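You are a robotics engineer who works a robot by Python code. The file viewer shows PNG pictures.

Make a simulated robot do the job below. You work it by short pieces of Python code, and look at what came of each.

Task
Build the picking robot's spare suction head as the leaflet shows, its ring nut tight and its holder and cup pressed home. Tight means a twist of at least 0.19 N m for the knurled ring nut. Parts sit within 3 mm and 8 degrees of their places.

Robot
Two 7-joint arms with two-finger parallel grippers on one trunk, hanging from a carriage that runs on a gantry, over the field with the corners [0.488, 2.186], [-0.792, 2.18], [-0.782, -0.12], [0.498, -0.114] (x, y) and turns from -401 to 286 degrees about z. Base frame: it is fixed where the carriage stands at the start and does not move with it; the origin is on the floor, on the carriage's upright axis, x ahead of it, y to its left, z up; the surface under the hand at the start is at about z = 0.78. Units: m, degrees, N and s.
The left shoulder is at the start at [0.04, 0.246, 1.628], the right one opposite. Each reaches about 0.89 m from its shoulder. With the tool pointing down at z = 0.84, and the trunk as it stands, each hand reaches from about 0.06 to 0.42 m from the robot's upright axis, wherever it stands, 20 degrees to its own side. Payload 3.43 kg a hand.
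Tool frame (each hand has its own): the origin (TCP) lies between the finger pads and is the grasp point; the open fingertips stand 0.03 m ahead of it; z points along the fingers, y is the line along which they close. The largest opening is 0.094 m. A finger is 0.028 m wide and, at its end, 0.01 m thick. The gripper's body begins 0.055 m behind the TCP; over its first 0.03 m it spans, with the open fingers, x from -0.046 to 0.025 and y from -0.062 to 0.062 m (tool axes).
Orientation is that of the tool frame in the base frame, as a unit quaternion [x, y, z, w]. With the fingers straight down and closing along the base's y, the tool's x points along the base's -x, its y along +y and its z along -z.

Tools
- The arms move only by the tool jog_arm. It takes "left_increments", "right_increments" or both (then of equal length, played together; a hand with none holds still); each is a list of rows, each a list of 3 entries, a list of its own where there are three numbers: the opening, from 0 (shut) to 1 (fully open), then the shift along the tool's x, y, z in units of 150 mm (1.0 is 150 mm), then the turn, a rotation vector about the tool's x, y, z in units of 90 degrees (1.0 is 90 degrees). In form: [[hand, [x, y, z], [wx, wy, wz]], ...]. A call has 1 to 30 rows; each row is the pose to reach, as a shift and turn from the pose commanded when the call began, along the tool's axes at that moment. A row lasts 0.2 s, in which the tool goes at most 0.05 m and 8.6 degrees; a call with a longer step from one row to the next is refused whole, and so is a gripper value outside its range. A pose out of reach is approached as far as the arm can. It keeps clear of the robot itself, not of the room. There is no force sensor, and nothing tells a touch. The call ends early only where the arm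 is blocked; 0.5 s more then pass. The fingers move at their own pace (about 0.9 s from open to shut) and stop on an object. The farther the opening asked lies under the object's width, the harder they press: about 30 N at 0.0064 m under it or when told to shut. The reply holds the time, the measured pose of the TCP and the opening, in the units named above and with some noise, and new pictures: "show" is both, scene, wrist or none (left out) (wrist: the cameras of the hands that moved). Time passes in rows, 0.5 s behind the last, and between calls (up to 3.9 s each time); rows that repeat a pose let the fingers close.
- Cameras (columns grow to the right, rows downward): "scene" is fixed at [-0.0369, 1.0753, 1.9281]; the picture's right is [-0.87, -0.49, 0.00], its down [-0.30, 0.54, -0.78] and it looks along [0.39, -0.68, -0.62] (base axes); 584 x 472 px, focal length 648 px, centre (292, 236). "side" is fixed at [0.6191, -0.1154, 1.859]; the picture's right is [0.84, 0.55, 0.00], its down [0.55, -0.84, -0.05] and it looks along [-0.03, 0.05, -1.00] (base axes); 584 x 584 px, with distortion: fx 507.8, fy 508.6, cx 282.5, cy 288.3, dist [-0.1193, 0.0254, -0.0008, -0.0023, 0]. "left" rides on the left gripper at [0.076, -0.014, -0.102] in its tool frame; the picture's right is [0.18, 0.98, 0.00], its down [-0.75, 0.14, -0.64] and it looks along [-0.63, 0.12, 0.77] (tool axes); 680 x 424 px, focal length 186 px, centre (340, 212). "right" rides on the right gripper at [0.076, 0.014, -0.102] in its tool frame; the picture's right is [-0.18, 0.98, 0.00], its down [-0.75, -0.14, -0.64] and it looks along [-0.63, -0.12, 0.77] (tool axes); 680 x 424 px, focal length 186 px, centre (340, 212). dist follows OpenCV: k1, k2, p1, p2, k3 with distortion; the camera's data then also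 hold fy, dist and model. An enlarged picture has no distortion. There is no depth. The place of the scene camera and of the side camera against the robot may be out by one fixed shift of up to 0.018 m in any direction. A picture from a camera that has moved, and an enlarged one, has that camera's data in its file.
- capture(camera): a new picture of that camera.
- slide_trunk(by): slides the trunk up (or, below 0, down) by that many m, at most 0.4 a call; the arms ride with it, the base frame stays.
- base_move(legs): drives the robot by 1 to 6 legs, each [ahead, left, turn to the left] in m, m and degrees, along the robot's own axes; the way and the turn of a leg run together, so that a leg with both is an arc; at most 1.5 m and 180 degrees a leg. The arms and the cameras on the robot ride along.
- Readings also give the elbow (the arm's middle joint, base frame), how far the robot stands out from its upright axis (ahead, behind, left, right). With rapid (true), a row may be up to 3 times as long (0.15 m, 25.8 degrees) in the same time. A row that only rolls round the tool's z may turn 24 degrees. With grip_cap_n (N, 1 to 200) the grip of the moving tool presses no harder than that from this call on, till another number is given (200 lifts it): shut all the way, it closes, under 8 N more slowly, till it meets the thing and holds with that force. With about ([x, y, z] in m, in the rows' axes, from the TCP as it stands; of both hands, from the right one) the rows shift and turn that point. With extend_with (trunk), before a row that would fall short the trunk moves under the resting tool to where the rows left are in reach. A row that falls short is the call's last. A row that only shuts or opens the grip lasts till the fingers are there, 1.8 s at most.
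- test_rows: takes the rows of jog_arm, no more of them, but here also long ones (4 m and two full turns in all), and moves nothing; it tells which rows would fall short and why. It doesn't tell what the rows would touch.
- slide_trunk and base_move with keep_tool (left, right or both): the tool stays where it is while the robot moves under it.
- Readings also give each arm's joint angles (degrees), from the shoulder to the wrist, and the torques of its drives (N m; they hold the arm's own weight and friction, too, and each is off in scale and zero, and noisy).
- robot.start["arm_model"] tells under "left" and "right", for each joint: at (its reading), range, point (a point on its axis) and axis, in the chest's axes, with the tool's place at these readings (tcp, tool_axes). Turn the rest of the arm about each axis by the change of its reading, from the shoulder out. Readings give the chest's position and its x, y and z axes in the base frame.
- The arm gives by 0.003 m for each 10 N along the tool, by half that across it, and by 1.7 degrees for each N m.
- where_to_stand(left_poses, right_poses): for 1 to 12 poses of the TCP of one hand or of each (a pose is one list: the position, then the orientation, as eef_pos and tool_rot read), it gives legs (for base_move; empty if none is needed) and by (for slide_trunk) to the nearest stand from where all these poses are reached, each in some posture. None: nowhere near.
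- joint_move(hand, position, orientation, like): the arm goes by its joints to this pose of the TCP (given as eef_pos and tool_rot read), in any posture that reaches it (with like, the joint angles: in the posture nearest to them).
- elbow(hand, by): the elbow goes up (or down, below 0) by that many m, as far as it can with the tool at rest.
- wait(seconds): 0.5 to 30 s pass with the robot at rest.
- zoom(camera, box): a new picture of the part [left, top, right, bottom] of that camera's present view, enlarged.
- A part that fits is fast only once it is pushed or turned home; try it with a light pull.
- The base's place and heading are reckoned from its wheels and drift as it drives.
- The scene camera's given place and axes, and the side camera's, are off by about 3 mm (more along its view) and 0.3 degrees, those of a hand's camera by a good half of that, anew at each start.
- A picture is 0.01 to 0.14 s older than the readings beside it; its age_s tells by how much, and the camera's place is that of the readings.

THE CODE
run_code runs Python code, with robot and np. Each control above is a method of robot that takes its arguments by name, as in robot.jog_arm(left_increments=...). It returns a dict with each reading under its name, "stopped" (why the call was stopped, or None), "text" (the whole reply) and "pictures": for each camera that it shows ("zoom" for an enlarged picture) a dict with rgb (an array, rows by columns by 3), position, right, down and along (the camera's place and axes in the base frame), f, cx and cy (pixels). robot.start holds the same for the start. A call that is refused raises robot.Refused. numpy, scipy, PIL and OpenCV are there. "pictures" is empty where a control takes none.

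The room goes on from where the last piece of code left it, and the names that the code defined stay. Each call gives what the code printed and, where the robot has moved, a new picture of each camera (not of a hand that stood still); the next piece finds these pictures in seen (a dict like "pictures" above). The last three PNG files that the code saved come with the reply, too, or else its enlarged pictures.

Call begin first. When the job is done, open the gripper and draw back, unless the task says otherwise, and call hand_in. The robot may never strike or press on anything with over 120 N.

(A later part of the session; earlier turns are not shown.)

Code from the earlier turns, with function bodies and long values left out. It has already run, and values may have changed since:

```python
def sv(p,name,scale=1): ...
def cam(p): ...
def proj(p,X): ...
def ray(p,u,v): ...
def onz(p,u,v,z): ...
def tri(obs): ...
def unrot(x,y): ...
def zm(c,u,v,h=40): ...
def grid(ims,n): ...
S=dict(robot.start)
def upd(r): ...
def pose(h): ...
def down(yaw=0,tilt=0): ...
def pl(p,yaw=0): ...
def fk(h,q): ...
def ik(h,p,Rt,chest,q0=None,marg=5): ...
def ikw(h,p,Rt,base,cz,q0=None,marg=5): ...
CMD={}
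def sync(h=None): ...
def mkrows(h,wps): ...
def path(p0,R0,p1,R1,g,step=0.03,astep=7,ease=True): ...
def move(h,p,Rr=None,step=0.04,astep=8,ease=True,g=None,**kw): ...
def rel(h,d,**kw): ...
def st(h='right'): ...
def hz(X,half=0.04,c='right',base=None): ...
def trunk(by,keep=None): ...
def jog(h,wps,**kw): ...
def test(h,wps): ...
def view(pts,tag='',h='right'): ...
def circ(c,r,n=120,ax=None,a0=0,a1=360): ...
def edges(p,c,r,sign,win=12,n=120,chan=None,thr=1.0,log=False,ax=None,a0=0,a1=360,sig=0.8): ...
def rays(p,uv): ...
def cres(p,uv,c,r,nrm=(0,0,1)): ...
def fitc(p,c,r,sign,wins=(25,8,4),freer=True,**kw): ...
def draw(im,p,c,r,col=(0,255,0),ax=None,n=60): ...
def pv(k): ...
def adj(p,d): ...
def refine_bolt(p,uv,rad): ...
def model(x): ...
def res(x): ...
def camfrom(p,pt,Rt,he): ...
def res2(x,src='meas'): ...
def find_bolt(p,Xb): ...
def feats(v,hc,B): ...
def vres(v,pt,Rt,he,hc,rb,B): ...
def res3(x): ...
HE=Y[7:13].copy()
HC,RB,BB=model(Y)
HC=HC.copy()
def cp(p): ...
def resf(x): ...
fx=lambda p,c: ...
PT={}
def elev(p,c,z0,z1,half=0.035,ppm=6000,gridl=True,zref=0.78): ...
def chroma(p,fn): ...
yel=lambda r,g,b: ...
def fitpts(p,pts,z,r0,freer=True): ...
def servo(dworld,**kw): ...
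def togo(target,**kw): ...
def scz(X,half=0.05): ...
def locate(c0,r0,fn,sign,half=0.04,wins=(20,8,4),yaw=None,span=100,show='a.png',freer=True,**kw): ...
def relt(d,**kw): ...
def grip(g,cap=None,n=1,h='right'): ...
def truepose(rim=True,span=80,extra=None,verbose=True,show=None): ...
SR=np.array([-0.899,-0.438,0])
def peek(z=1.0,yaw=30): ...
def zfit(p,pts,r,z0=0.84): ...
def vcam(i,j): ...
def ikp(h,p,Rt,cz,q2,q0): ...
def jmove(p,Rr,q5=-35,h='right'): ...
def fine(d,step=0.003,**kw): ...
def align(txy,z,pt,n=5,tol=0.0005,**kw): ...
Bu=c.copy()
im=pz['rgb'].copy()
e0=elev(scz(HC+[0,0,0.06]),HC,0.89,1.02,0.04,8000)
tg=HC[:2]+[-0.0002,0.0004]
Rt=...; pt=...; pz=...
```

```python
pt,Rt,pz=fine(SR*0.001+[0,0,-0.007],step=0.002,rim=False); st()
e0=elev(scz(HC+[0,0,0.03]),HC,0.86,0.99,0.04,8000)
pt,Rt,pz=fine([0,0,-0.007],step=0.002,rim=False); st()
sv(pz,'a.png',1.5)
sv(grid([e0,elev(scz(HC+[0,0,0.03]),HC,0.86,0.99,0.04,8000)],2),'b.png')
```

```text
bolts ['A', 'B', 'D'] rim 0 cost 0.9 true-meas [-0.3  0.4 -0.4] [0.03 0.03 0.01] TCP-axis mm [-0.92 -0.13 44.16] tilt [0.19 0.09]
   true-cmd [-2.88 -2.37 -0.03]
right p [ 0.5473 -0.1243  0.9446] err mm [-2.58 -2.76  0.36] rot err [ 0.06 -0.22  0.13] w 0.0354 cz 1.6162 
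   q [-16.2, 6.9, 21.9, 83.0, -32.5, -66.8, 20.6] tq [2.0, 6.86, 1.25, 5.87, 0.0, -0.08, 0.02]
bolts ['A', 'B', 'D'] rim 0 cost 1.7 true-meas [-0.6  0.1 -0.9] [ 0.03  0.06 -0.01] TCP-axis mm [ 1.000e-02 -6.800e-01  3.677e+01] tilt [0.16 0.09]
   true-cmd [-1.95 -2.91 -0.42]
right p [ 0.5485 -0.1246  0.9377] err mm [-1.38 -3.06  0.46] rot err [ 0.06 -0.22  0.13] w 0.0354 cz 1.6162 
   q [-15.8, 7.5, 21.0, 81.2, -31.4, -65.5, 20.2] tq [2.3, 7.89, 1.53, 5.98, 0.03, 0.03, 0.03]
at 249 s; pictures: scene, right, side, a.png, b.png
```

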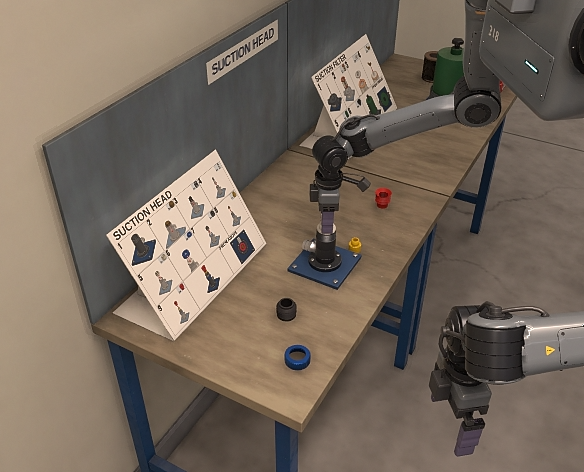

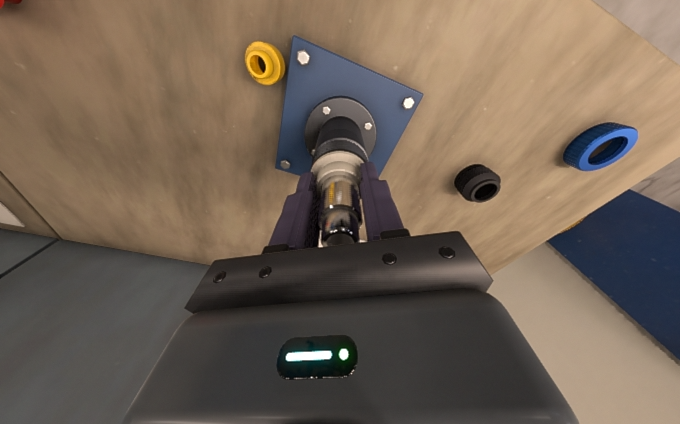

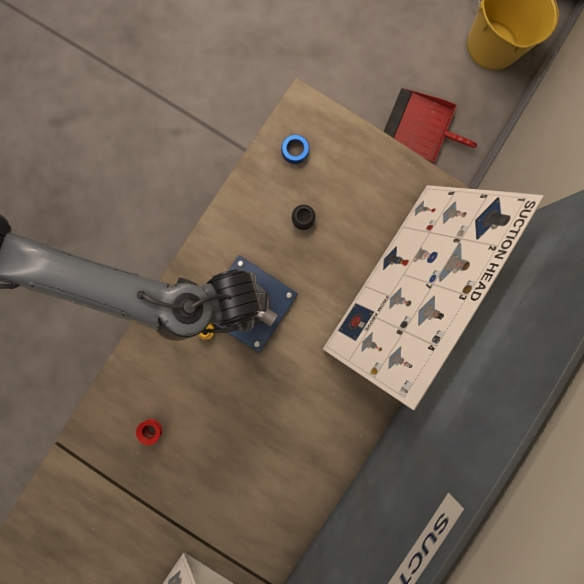

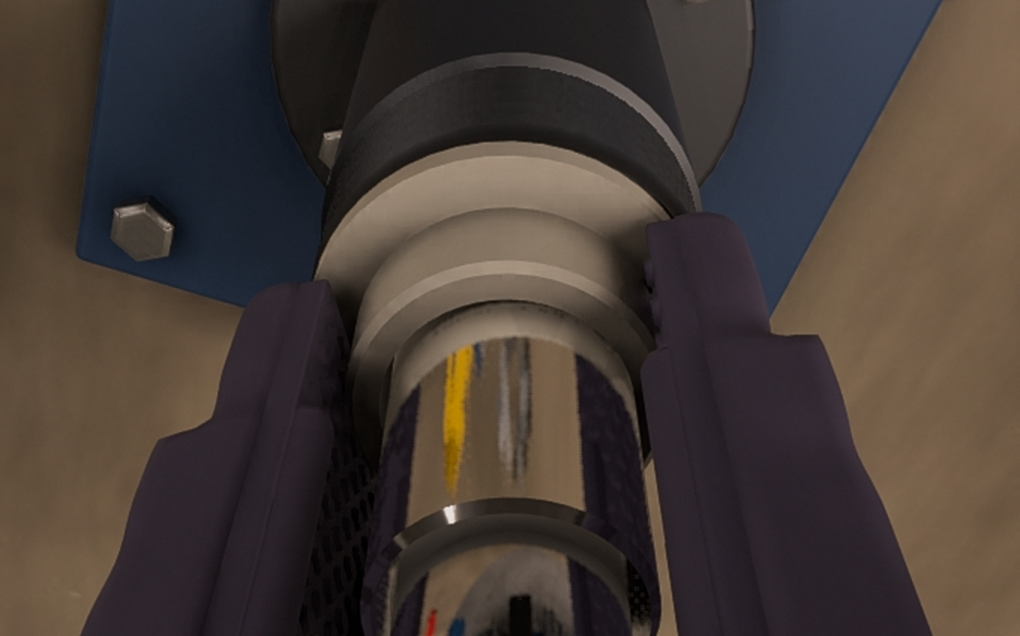

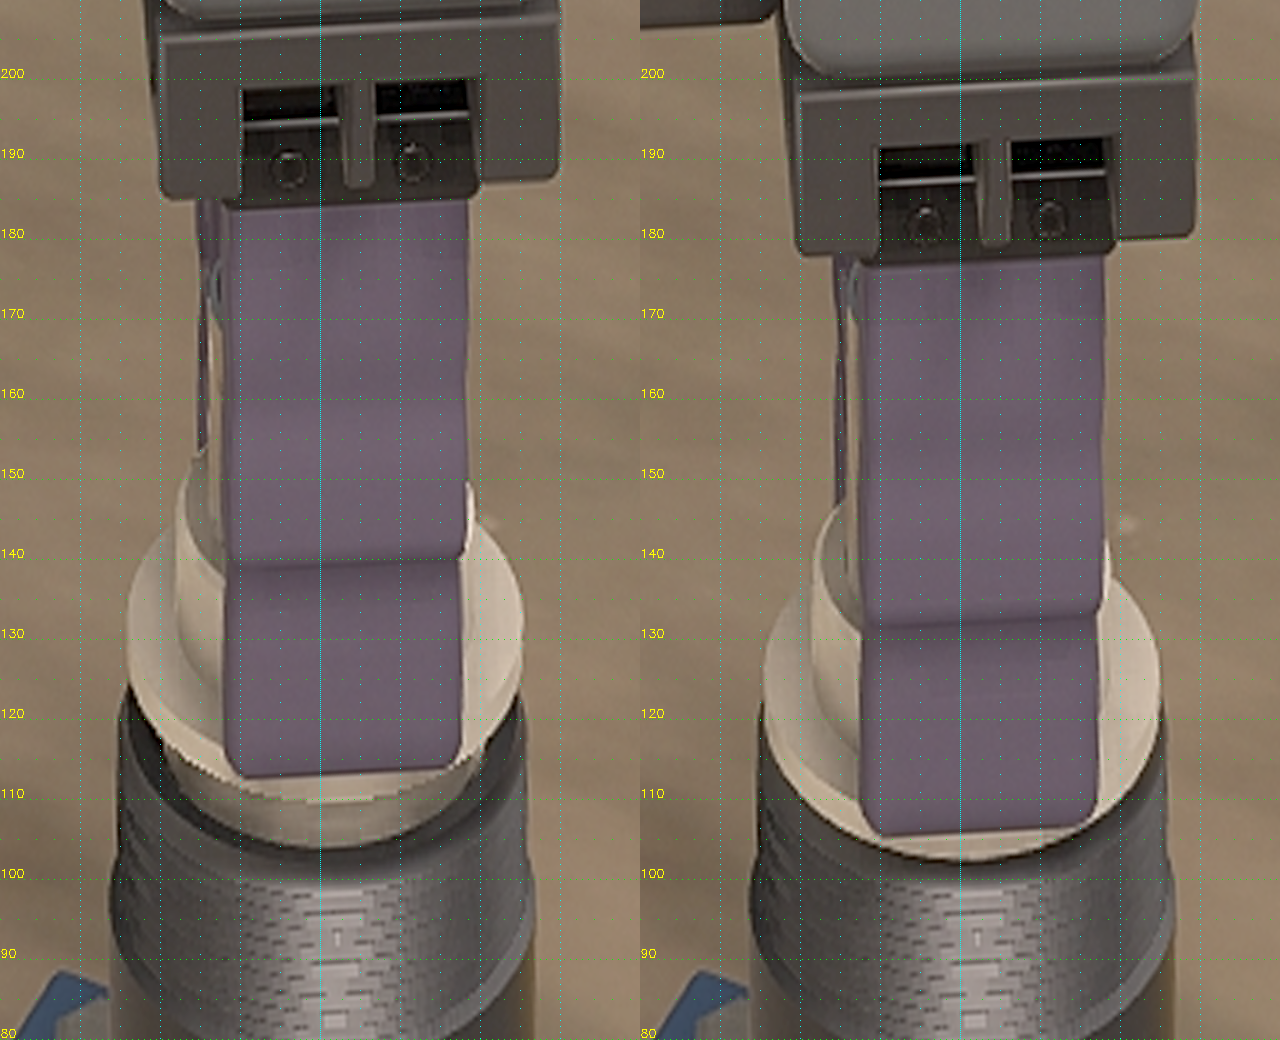

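```python
pt,Rt,pz=fine([0,0,-0.002],step=0.002,rim=False); st()
rel('right',[0,0,0.001]); grip(0.62); upd(robot.wait(seconds=0.5))
rel('right',[0,0,0.10],step=0.02); upd(robot.wait(seconds=0.5))
REF_bush=scz(HC+[0,0,0.03]); sv(elev(REF_bush,HC,0.86,0.99,0.04,8000),'b.png')
pt,Rt,pz=truepose(rim=False); sv(pz,'a.png',1.5)
```

```text
bolts ['A', 'B', 'D'] rim 0 cost 1.2 true-meas [-0.5 -0.1 -0.8] [0.02 0.05 0.  ] TCP-axis mm [-0.06 -0.99 36.5 ] tilt [0.14 0.19]
   true-cmd [-2.01 -3.22  1.31]
right p [ 0.5484 -0.1247  0.9374] err mm [-1.48 -3.16  2.16] rot err [ 0.17 -0.19  0.13] w 0.0354 cz 1.6163 
   q [-15.7, 7.5, 21.0, 81.1, -31.4, -65.4, 20.2] tq [1.57, 7.4, 1.37, 5.14, 0.34, 0.41, 0.03]
bolts ['A', 'B', 'C', 'D'] rim 0 cost 1.1 true-meas [-0.6 -0.1 -0.6] [-0.    0.04 -0.  ] TCP-axis mm [ 1.0000e-02 -2.0400e+00  1.3761e+02] tilt [0.16 0.17]
at 254 s; pictures: scene, right, side, b.png, a.png
```

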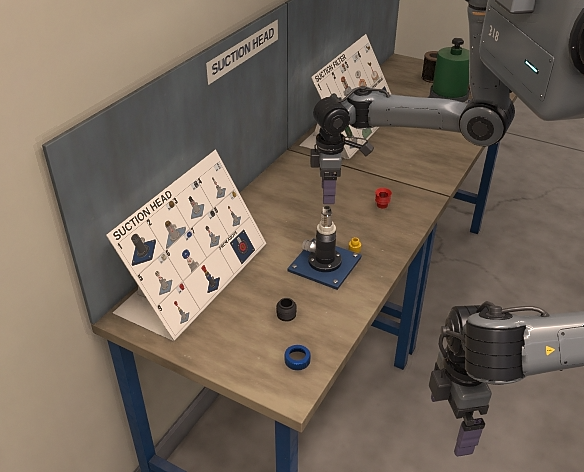

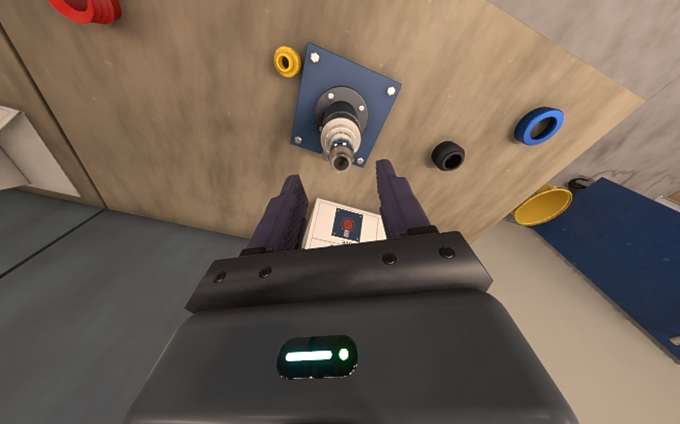

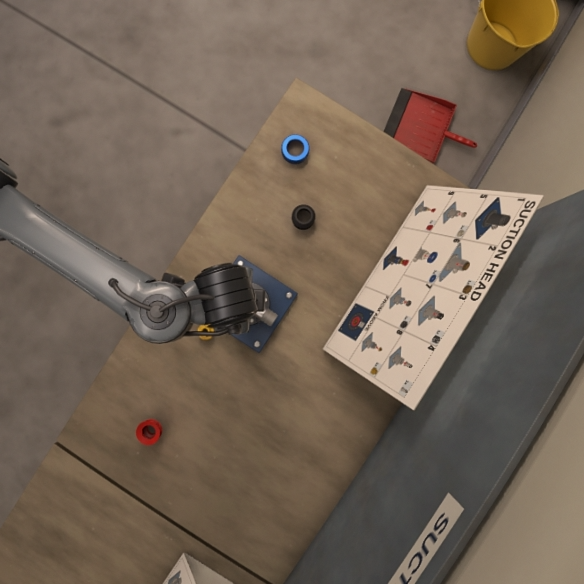

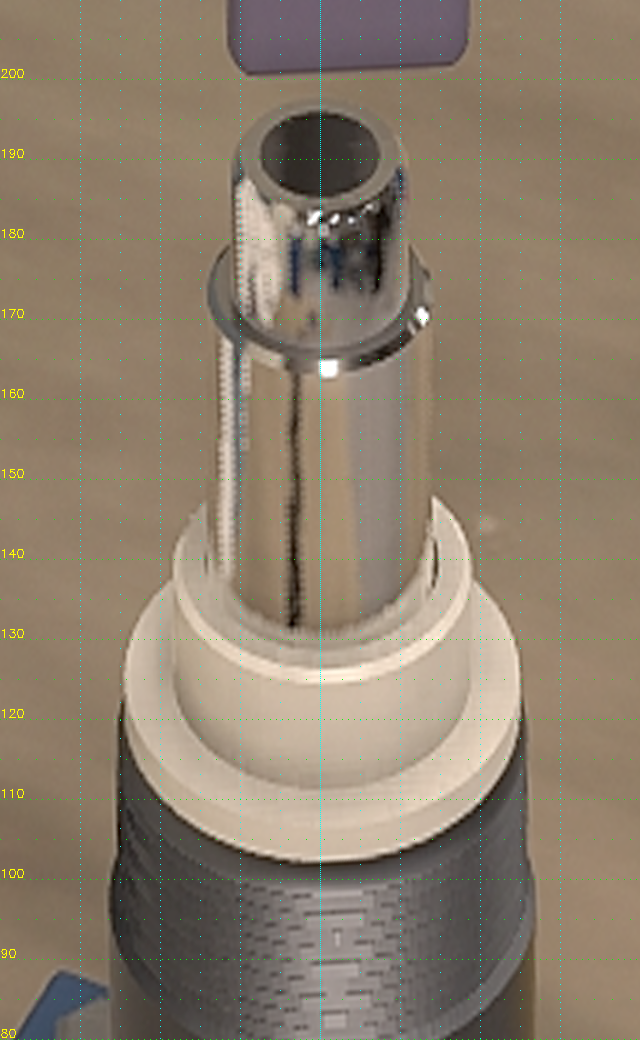

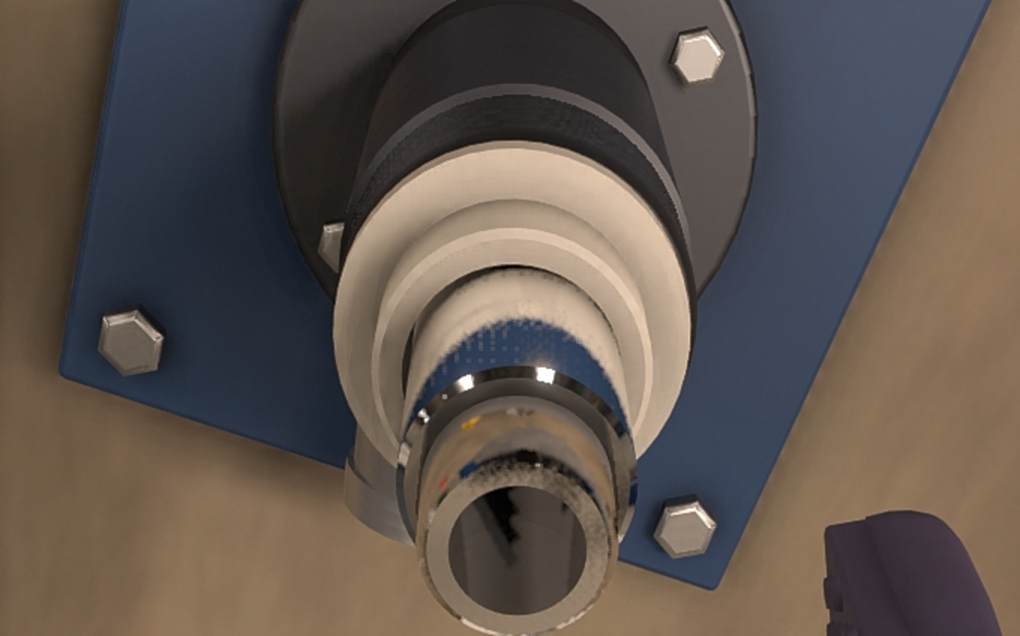

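```python
Nu=PT['nut'].copy()
CMD['right']=(pt.copy(),CMD['right'][1])
move('right',[0.47,0.10,1.04],down(60),g=0.9); move('right',[Nu[0],Nu[1],1.01]); st(); trunk(-0.12)
print(test('right',[(0.9,np.r_[Nu[:2],0.815],down(60))]))
move('right',[Nu[0],Nu[1],0.865],step=0.02); upd(robot.wait(seconds=0.5)); st()
blu=lambda r,g,b:200*(b-r)/(r+b)
p=cp(hz(Nu,0.045)); im=p['rgb'].copy(); draw(im,p,Nu,0.0192); draw(im,p,Nu-[0,0,0.002],0.030,(255,0,0)); sv(im,'a.png',1.5)
```

```text
right p [0.4468 0.2099 1.009 ] err mm [ 0.28  0.51 -1.  ] rot err [-0.14 -0.21  0.  ] w 0.0845 cz 1.6177 
   q [8.7, 1.9, -25.1, 74.1, -30.5, -79.9, 34.7] tq [7.34, -4.82, 0.69, 6.71, -0.07, 0.14, -0.05]
every row is in reach
right p [0.4461 0.2082 0.8648] err mm [-0.42 -1.19 -0.2 ] rot err [-0.14 -0.21  0.  ] w 0.0845 cz 1.4976 
   q [10.3, 2.7, -28.0, 69.0, -28.4, -75.2, 34.8] tq [7.74, -5.44, 0.79, 6.54, 0.01, -0.06, 0.08]
at 261 s; pictures: scene, right, left, side, a.png
```

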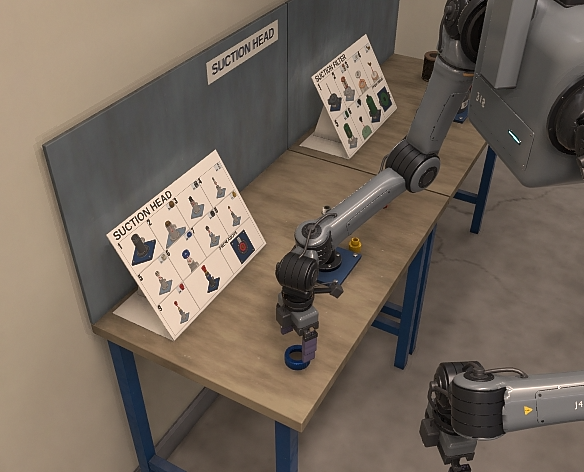

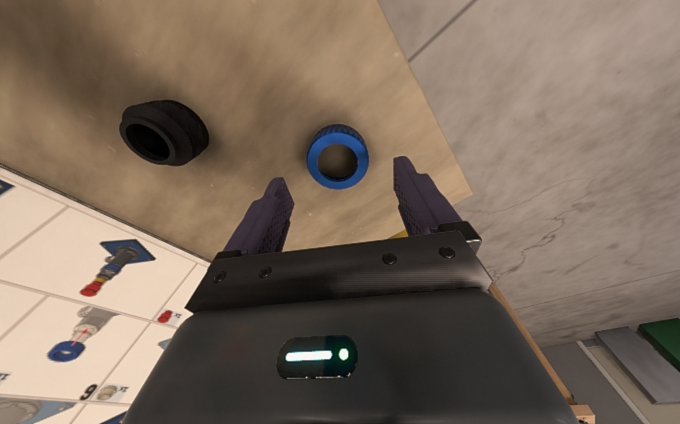

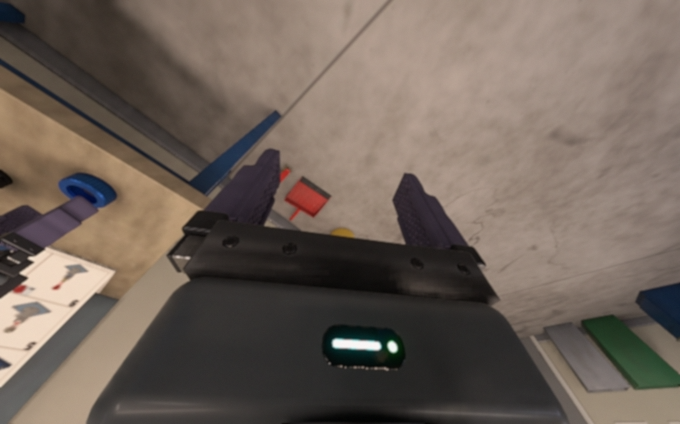

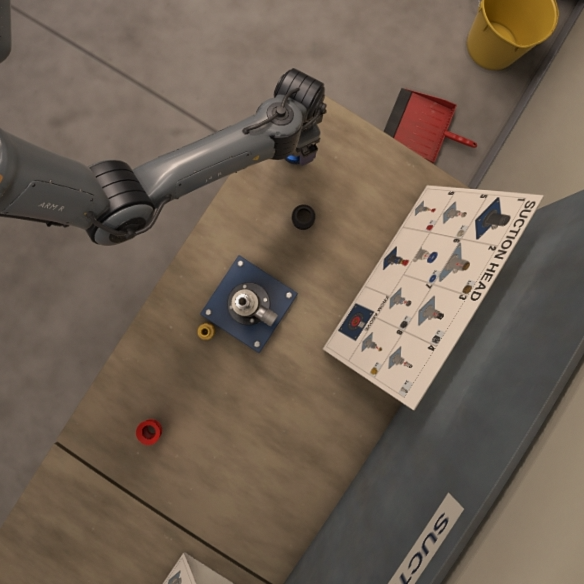

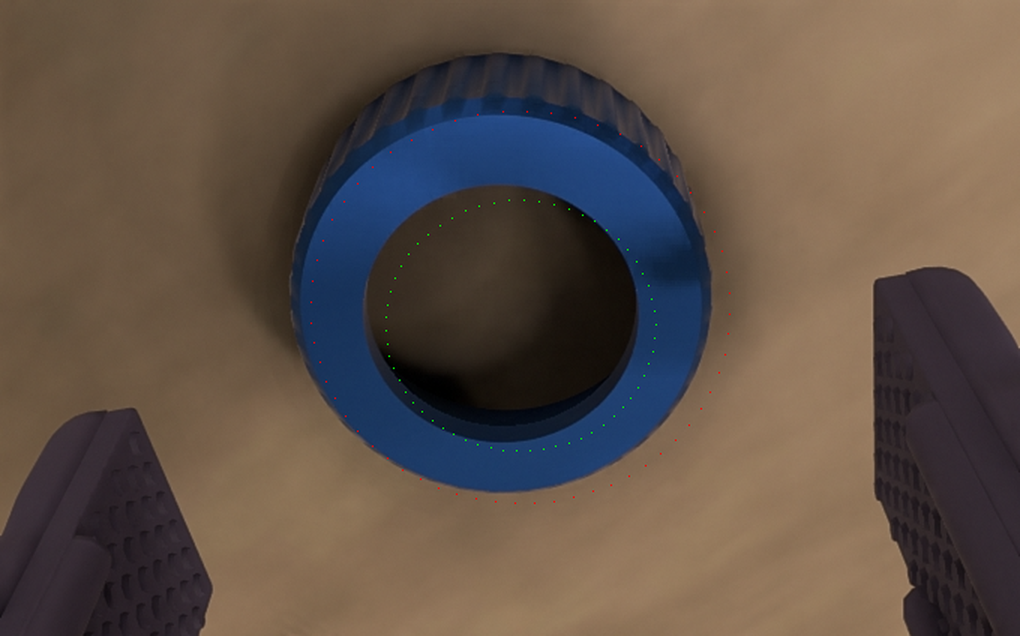

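```python
bl=lambda r,g,b:(b-r)*2
c,r=fitpts(p,np.array([(366,312),(638,312),(502,185),(502,442)])/1.5,0.8026,0.0192); print(c,r)
c,r,f,p=locate(c,0.0193,bl,1,span=180,wins=(8,4),half=0.045,show=None); Nu=c.copy()
togo([c[0],c[1],0.84],step=0.012); upd(robot.wait(seconds=0.5))
c,r,f,p=locate(Nu,0.0193,bl,1,span=180,wins=(20,8,4),half=0.045,show=None)
assert f>0.8 and np.linalg.norm(c-Nu)<0.004
togo([c[0],c[1],0.8165],step=0.008); upd(robot.wait(seconds=0.5)); st()
c,r,f,p=locate(c,0.0193,bl,1,span=180,wins=(20,8,4),half=0.045)
sv(elev(scz(Nu),Nu,0.74,0.87,0.055,6000),'b.png')
```

```text
[0.44731697 0.2062948  0.8026    ] 0.01931236398066611
centre [0.4475 0.2062 0.8026] r 0.01944 inl 1.0 120 in tool mm [ 1.02 -1.91 62.21]
centre [0.4485 0.2089 0.8026] r 0.01947 inl 1.0 120 in tool mm [ 1.3   0.71 36.9 ]
right p [0.4466 0.2078 0.8159] err mm [-0.11  1.3  -1.3 ] rot err [-0.2  -0.11  0.  ] w 0.0845 cz 1.4976 
   q [13.9, 2.5, -32.9, 56.9, -23.2, -65.7, 33.0] tq [7.96, -4.2, 0.98, 6.02, 0.01, -0.01, 0.01]
centre [0.4477 0.2075 0.8026] r 0.01933 inl 1.0 120 in tool mm [-0.31 -1.07 13.3 ]
at 265 s; pictures: scene, right, side, a.png, b.png
```

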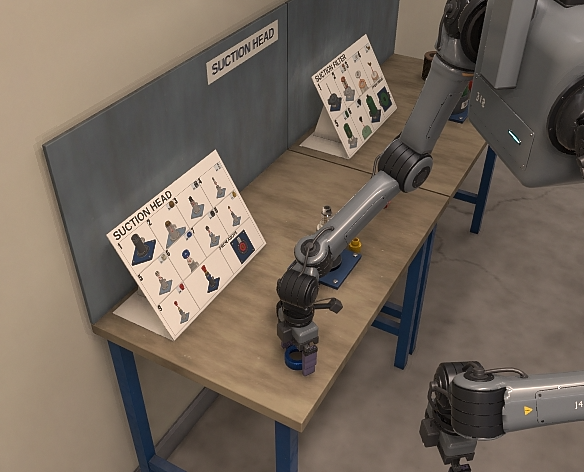

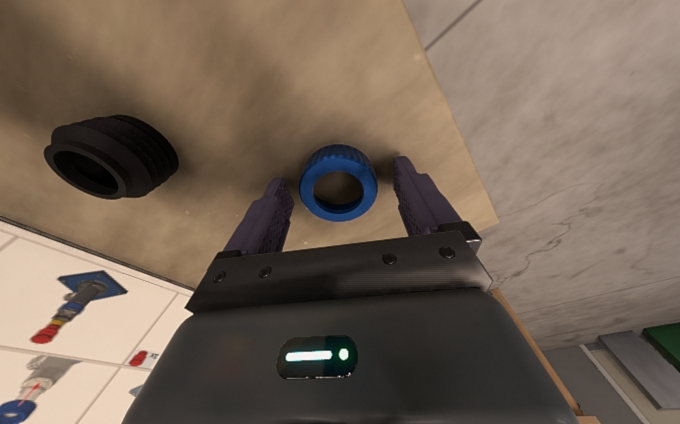

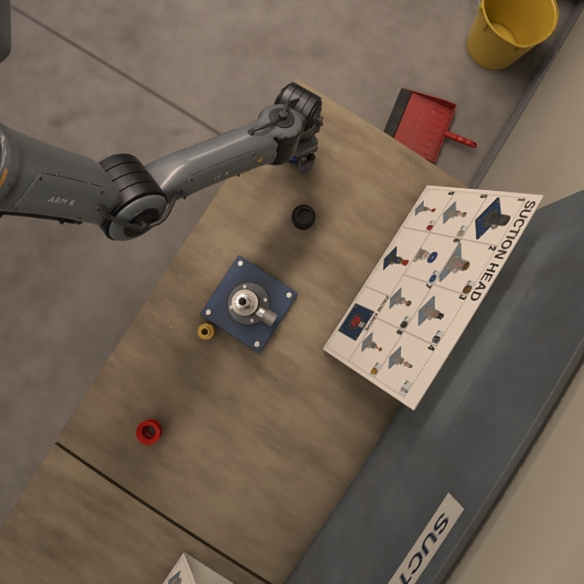

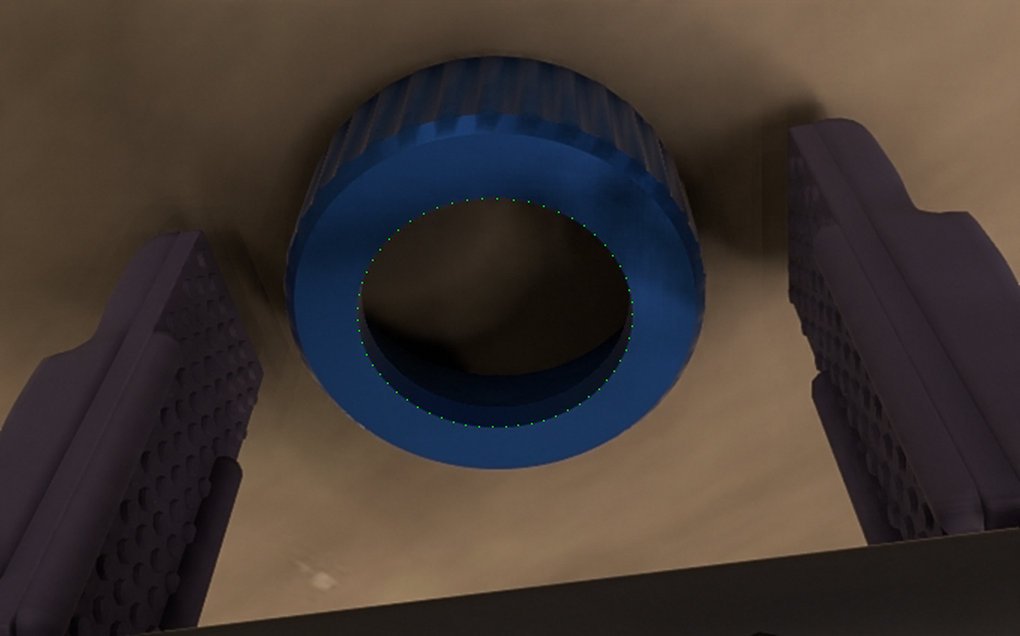

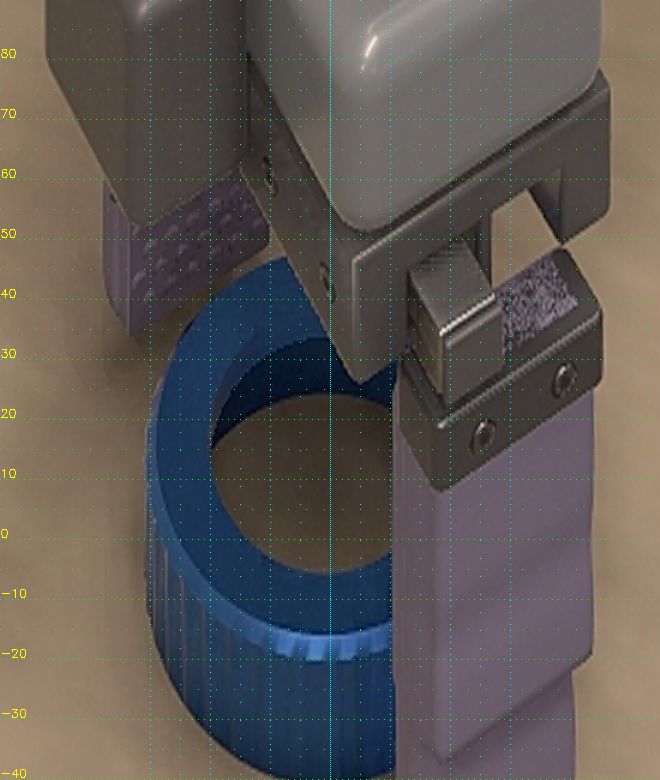

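```python
relt([0,-0.0008,-0.0005])
print(grip(0,15)); upd(robot.wait(seconds=0.7)); st()
assert 0.054<S['right_grip_width']<0.062
rel('right',[0,0,0.015],step=0.008); rel('right',[0,0,0.06],step=0.02); trunk(0.12); 
move('right',[0.48,0.10,1.04],step=0.03); move('right',[HC[0],HC[1],1.04],down(30),step=0.03); st()
togo([HC[0],HC[1],1.02],step=0.008); upd(robot.wait(seconds=0.5)); st()
pt,Rt=pose('right'); c,r,f,p=locate(pt+Rt.apply([0,0,0.0138]),0.0193,bl,1,span=180,wins=(25,8,4),half=0.045)
pt,Rt,pz=truepose(rim=False)
sv(elev(scz(HC+[0,0,0.06]),HC,0.89,1.03,0.04,8000),'b.png')
```

```text
0.0588
right p [0.4475 0.2076 0.8184] err mm [0.1 1.5 0.7] rot err [-0.2  -0.11  0.  ] w 0.0589 cz 1.4976 
   q [13.8, 2.6, -32.6, 57.2, -23.4, -65.9, 33.0] tq [8.32, -4.71, 1.05, 5.85, 0.0, 0.02, 0.02]
right p [ 0.548  -0.1219  1.0396] err mm [ 0.07  1.88 -0.4 ] rot err [-0.24 -0.42 -0.09] w 0.0589 cz 1.6174 
   q [-13.8, -6.2, 37.7, 101.7, -46.1, -85.3, 18.0] tq [2.21, 5.7, 0.17, 6.81, 0.11, 0.05, 0.09]
right p [ 0.5502 -0.1251  1.0212] err mm [2.35 0.56 0.8 ] rot err [ 0.17 -0.19 -0.09] w 0.0589 cz 1.617 
   q [-14.8, -2.7, 35.3, 97.7, -47.2, -81.2, 21.9] tq [2.47, 5.39, 0.51, 6.54, 0.01, -0.01, 0.01]
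centre [ 0.5501 -0.1252  1.0074] r 0.01938 inl 1.0 120 in tool mm [ 0.24 -0.04 13.8 ]
bolts ['A', 'B', 'D'] rim 0 cost 1.7 true-meas [-1.5 -0.1 -0.5] [0.   0.07 0.04] TCP-axis mm [  0.79  -1.39 120.68] tilt [0.12 0.17]
at 278 s; pictures: scene, right, left, side, a.png, b.png
```

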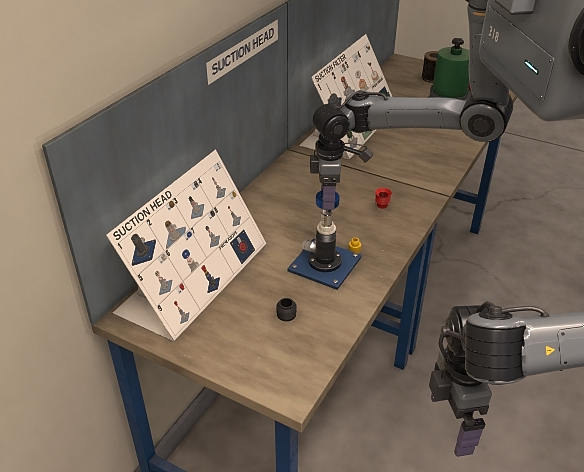

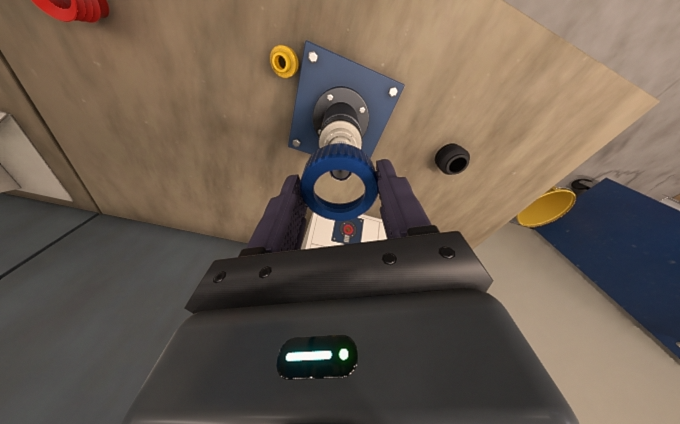

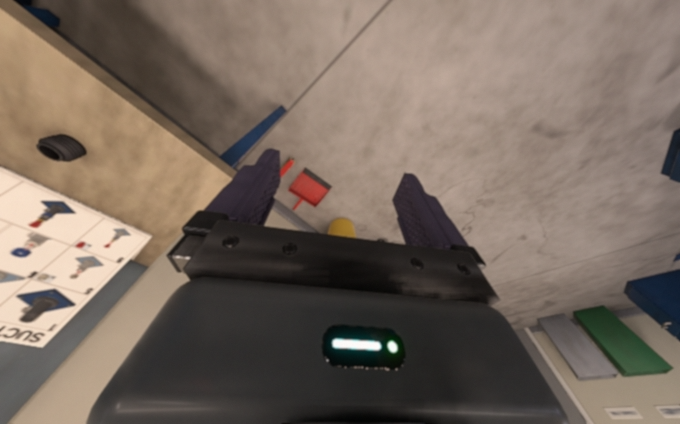

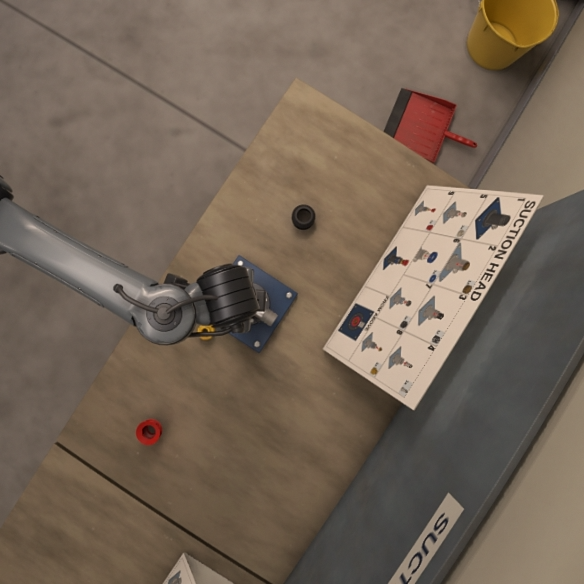

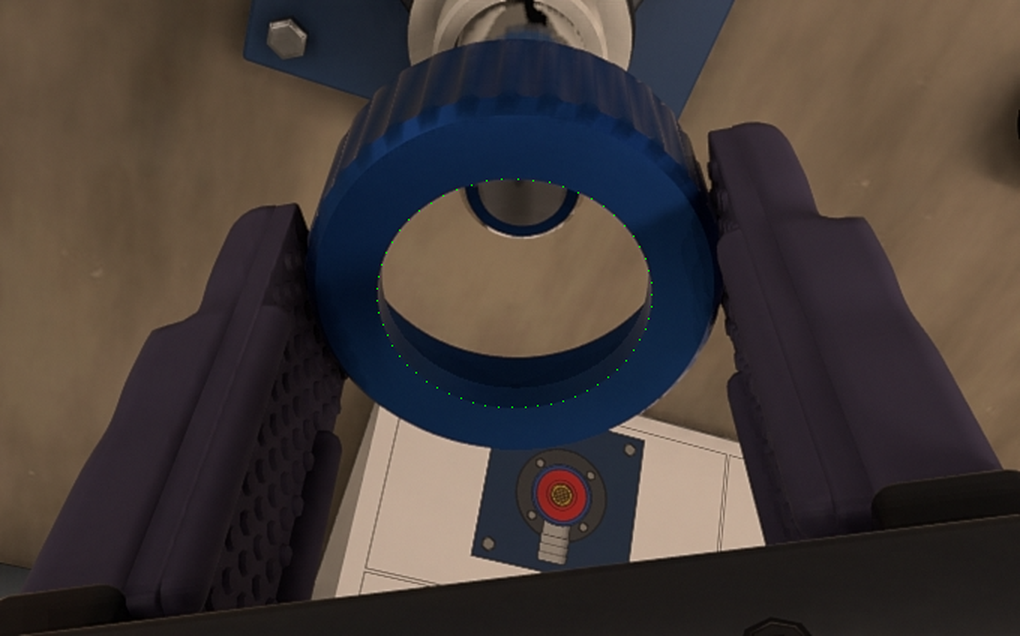

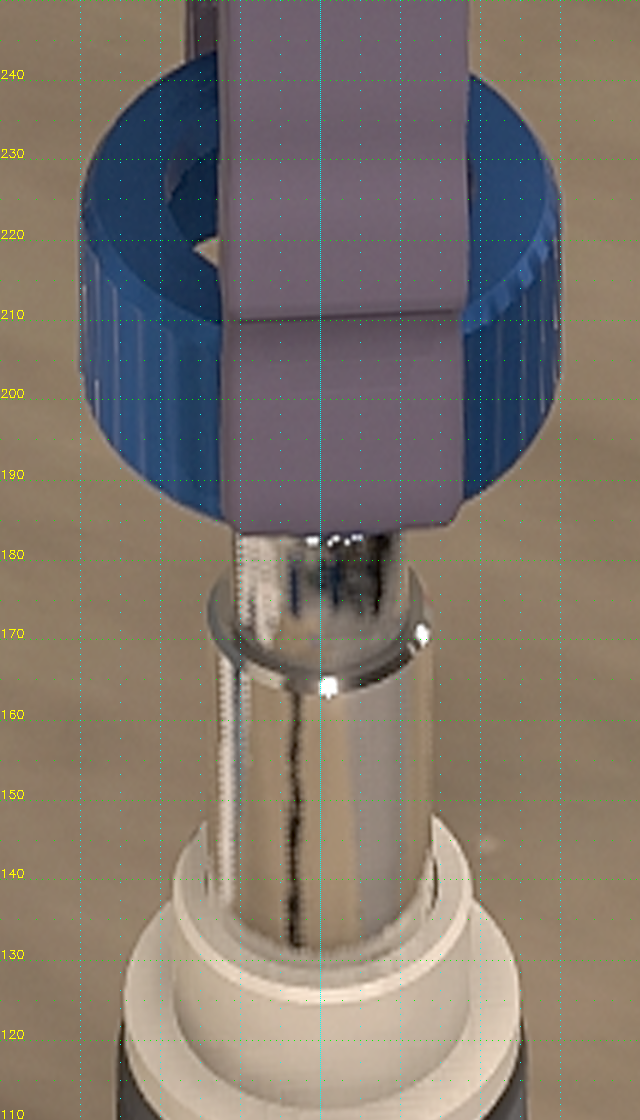

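```python
tg=HC[:2]+[0.0001,0.0001]
pt,Rt,pz=fine(np.r_[tg-pt[:2],0.975-pt[2]],step=0.012,rim=False)
pt,Rt,pz=align([0.0001,0.0001],0.947,pt,rim=False,n=3,step=0.008); st()
p=camfrom(hz([HC[0],HC[1],0.925],0.045),pt,Rt,HE); im=p['rgb'].copy(); draw(im,p,[HC[0],HC[1],0.9205],0.0185); sv(im,'a.png',1.5)
sv(elev(scz(HC+[0,0,0.03]),HC,0.86,0.99,0.04,8000),'b.png')
```

```text
bolts ['A', 'B', 'D'] rim 0 cost 1.0 true-meas [-0.7  0.3 -0.1] [ 0.03  0.06 -0.04] TCP-axis mm [-7.500e-01  7.000e-02  7.534e+01] tilt [0.13 0.2 ]
   true-cmd [0.02 0.46 0.73]
bolts ['A', 'B', 'D'] rim 0 cost 0.7 true-meas [-0.3  0.4 -0.6] [0.03 0.03 0.05] TCP-axis mm [ 0.16  0.56 46.94] tilt [0.05 0.17]
   true-cmd [0.25 0.92 0.72]
right p [ 0.5484 -0.1236  0.9476] err mm [0.56 0.54 1.33] rot err [ 0.14 -0.08 -0.09] w 0.0589 cz 1.617 
   q [-16.2, 7.2, 21.8, 83.5, -33.8, -67.1, 22.2] tq [1.9, 7.09, 1.58, 6.18, -0.02, 0.04, 0.03]
at 282 s; pictures: scene, right, side, a.png, b.png
```

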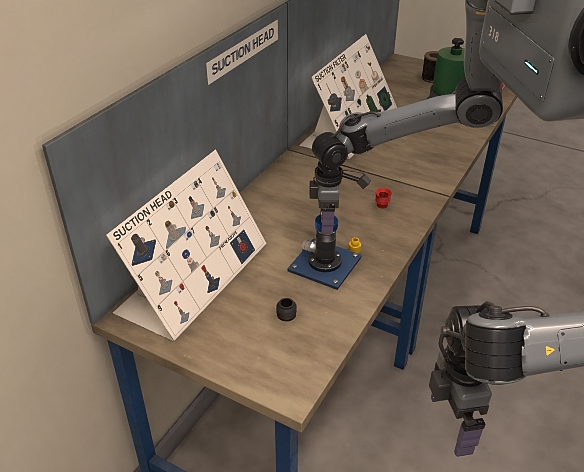

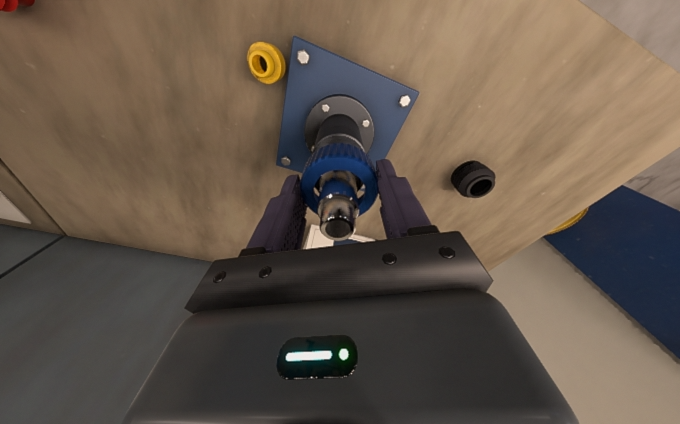

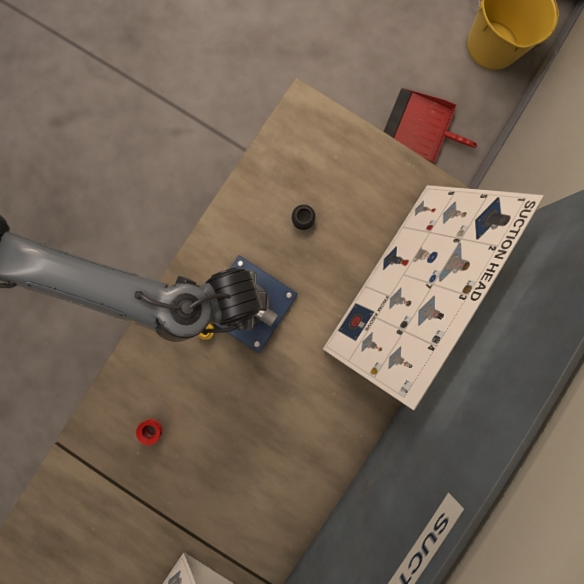

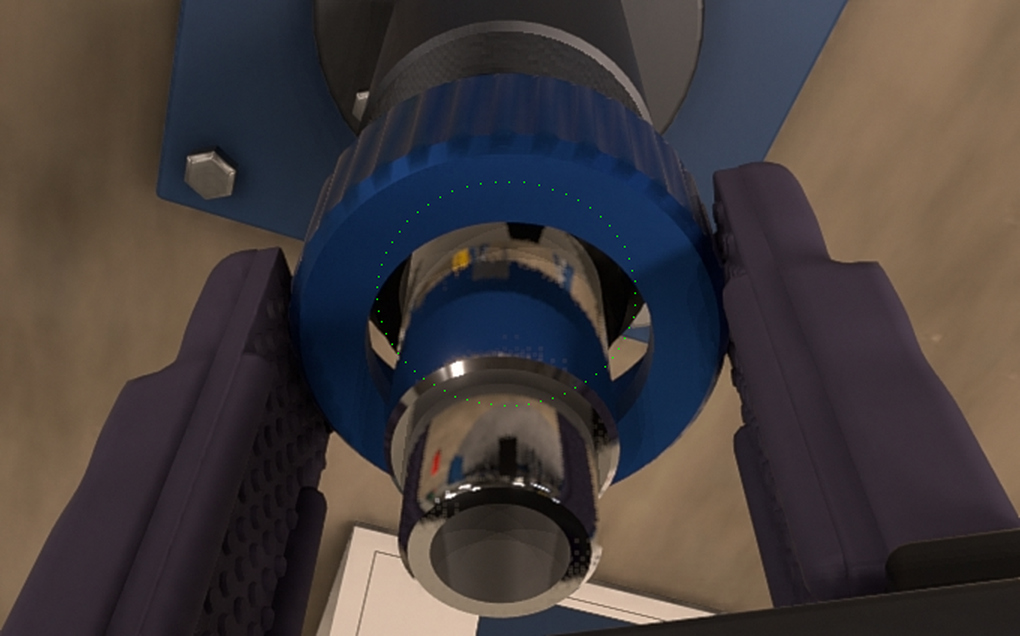

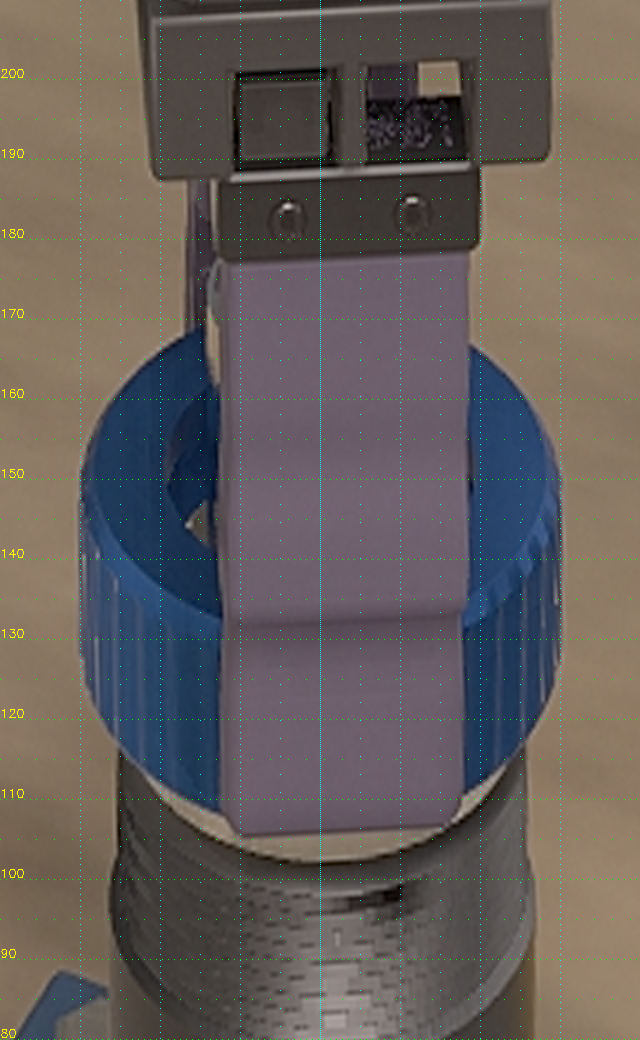

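```python
def tq(): return np.array(S['right_joint torques'])
z0=None
for i in range(8):
    pt,Rt,pz=fine([0,0,-0.002] if i else [0.0,-0.0002,-0.003],step=0.002,rim=False,verbose=False)
    dz=pt[2]-CMD['right'][0][2]; print(((pt-HC)*1000).round(1),round(pt[2],4),tq())
    if dz>0.0025: break
sv(elev(scz(HC+[0,0,0.03]),HC,0.86,0.99,0.04,8000),'b.png'); sv(hz([HC[0],HC[1],0.915],0.045),'a.png',1.5)
```

```text
true-cmd [-0.24  1.4   0.16]
[-0.3  0.8 43.4] 0.9434 [ 2.29  7.86  1.57  6.13  0.01 -0.02  0.03]
   true-cmd [ 0.04  1.69 -0.13]
[-0.   1.1 41.1] 0.9411 [ 2.34  7.81  1.66  6.05  0.   -0.01  0.03]
   true-cmd [0.5  0.95 0.12]
[ 0.4  0.4 39.3] 0.9394 [2.3  8.01 1.44 6.06 0.01 0.01 0.02]
   true-cmd [ 0.89  1.14 -0.04]
[ 0.8  0.6 37.2] 0.9372 [ 2.53  7.6   1.63  5.98 -0.01  0.12  0.04]
   true-cmd [0.8  1.22 0.81]
[ 0.7  0.7 36. ] 0.9361 [2.6  7.64 1.47 6.04 0.01 0.25 0.05]
   true-cmd [0.63 1.03 0.84]
[ 0.5  0.5 34.1] 0.9341 [2.32 7.86 1.61 5.89 0.   0.07 0.03]
   true-cmd [0.12 0.48 0.31]
[ 0.  -0.1 31.5] 0.9316 [ 2.88  6.31  0.8   6.37 -0.26  0.47  0.  ]
   true-cmd [0.08 0.52 2.23]
[-0.  -0.  31.4] 0.9315 [ 2.42  5.77  0.77  5.19 -0.06  0.71 -0.04]
at 292 s; pictures: scene, right, side, b.png, a.png
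```

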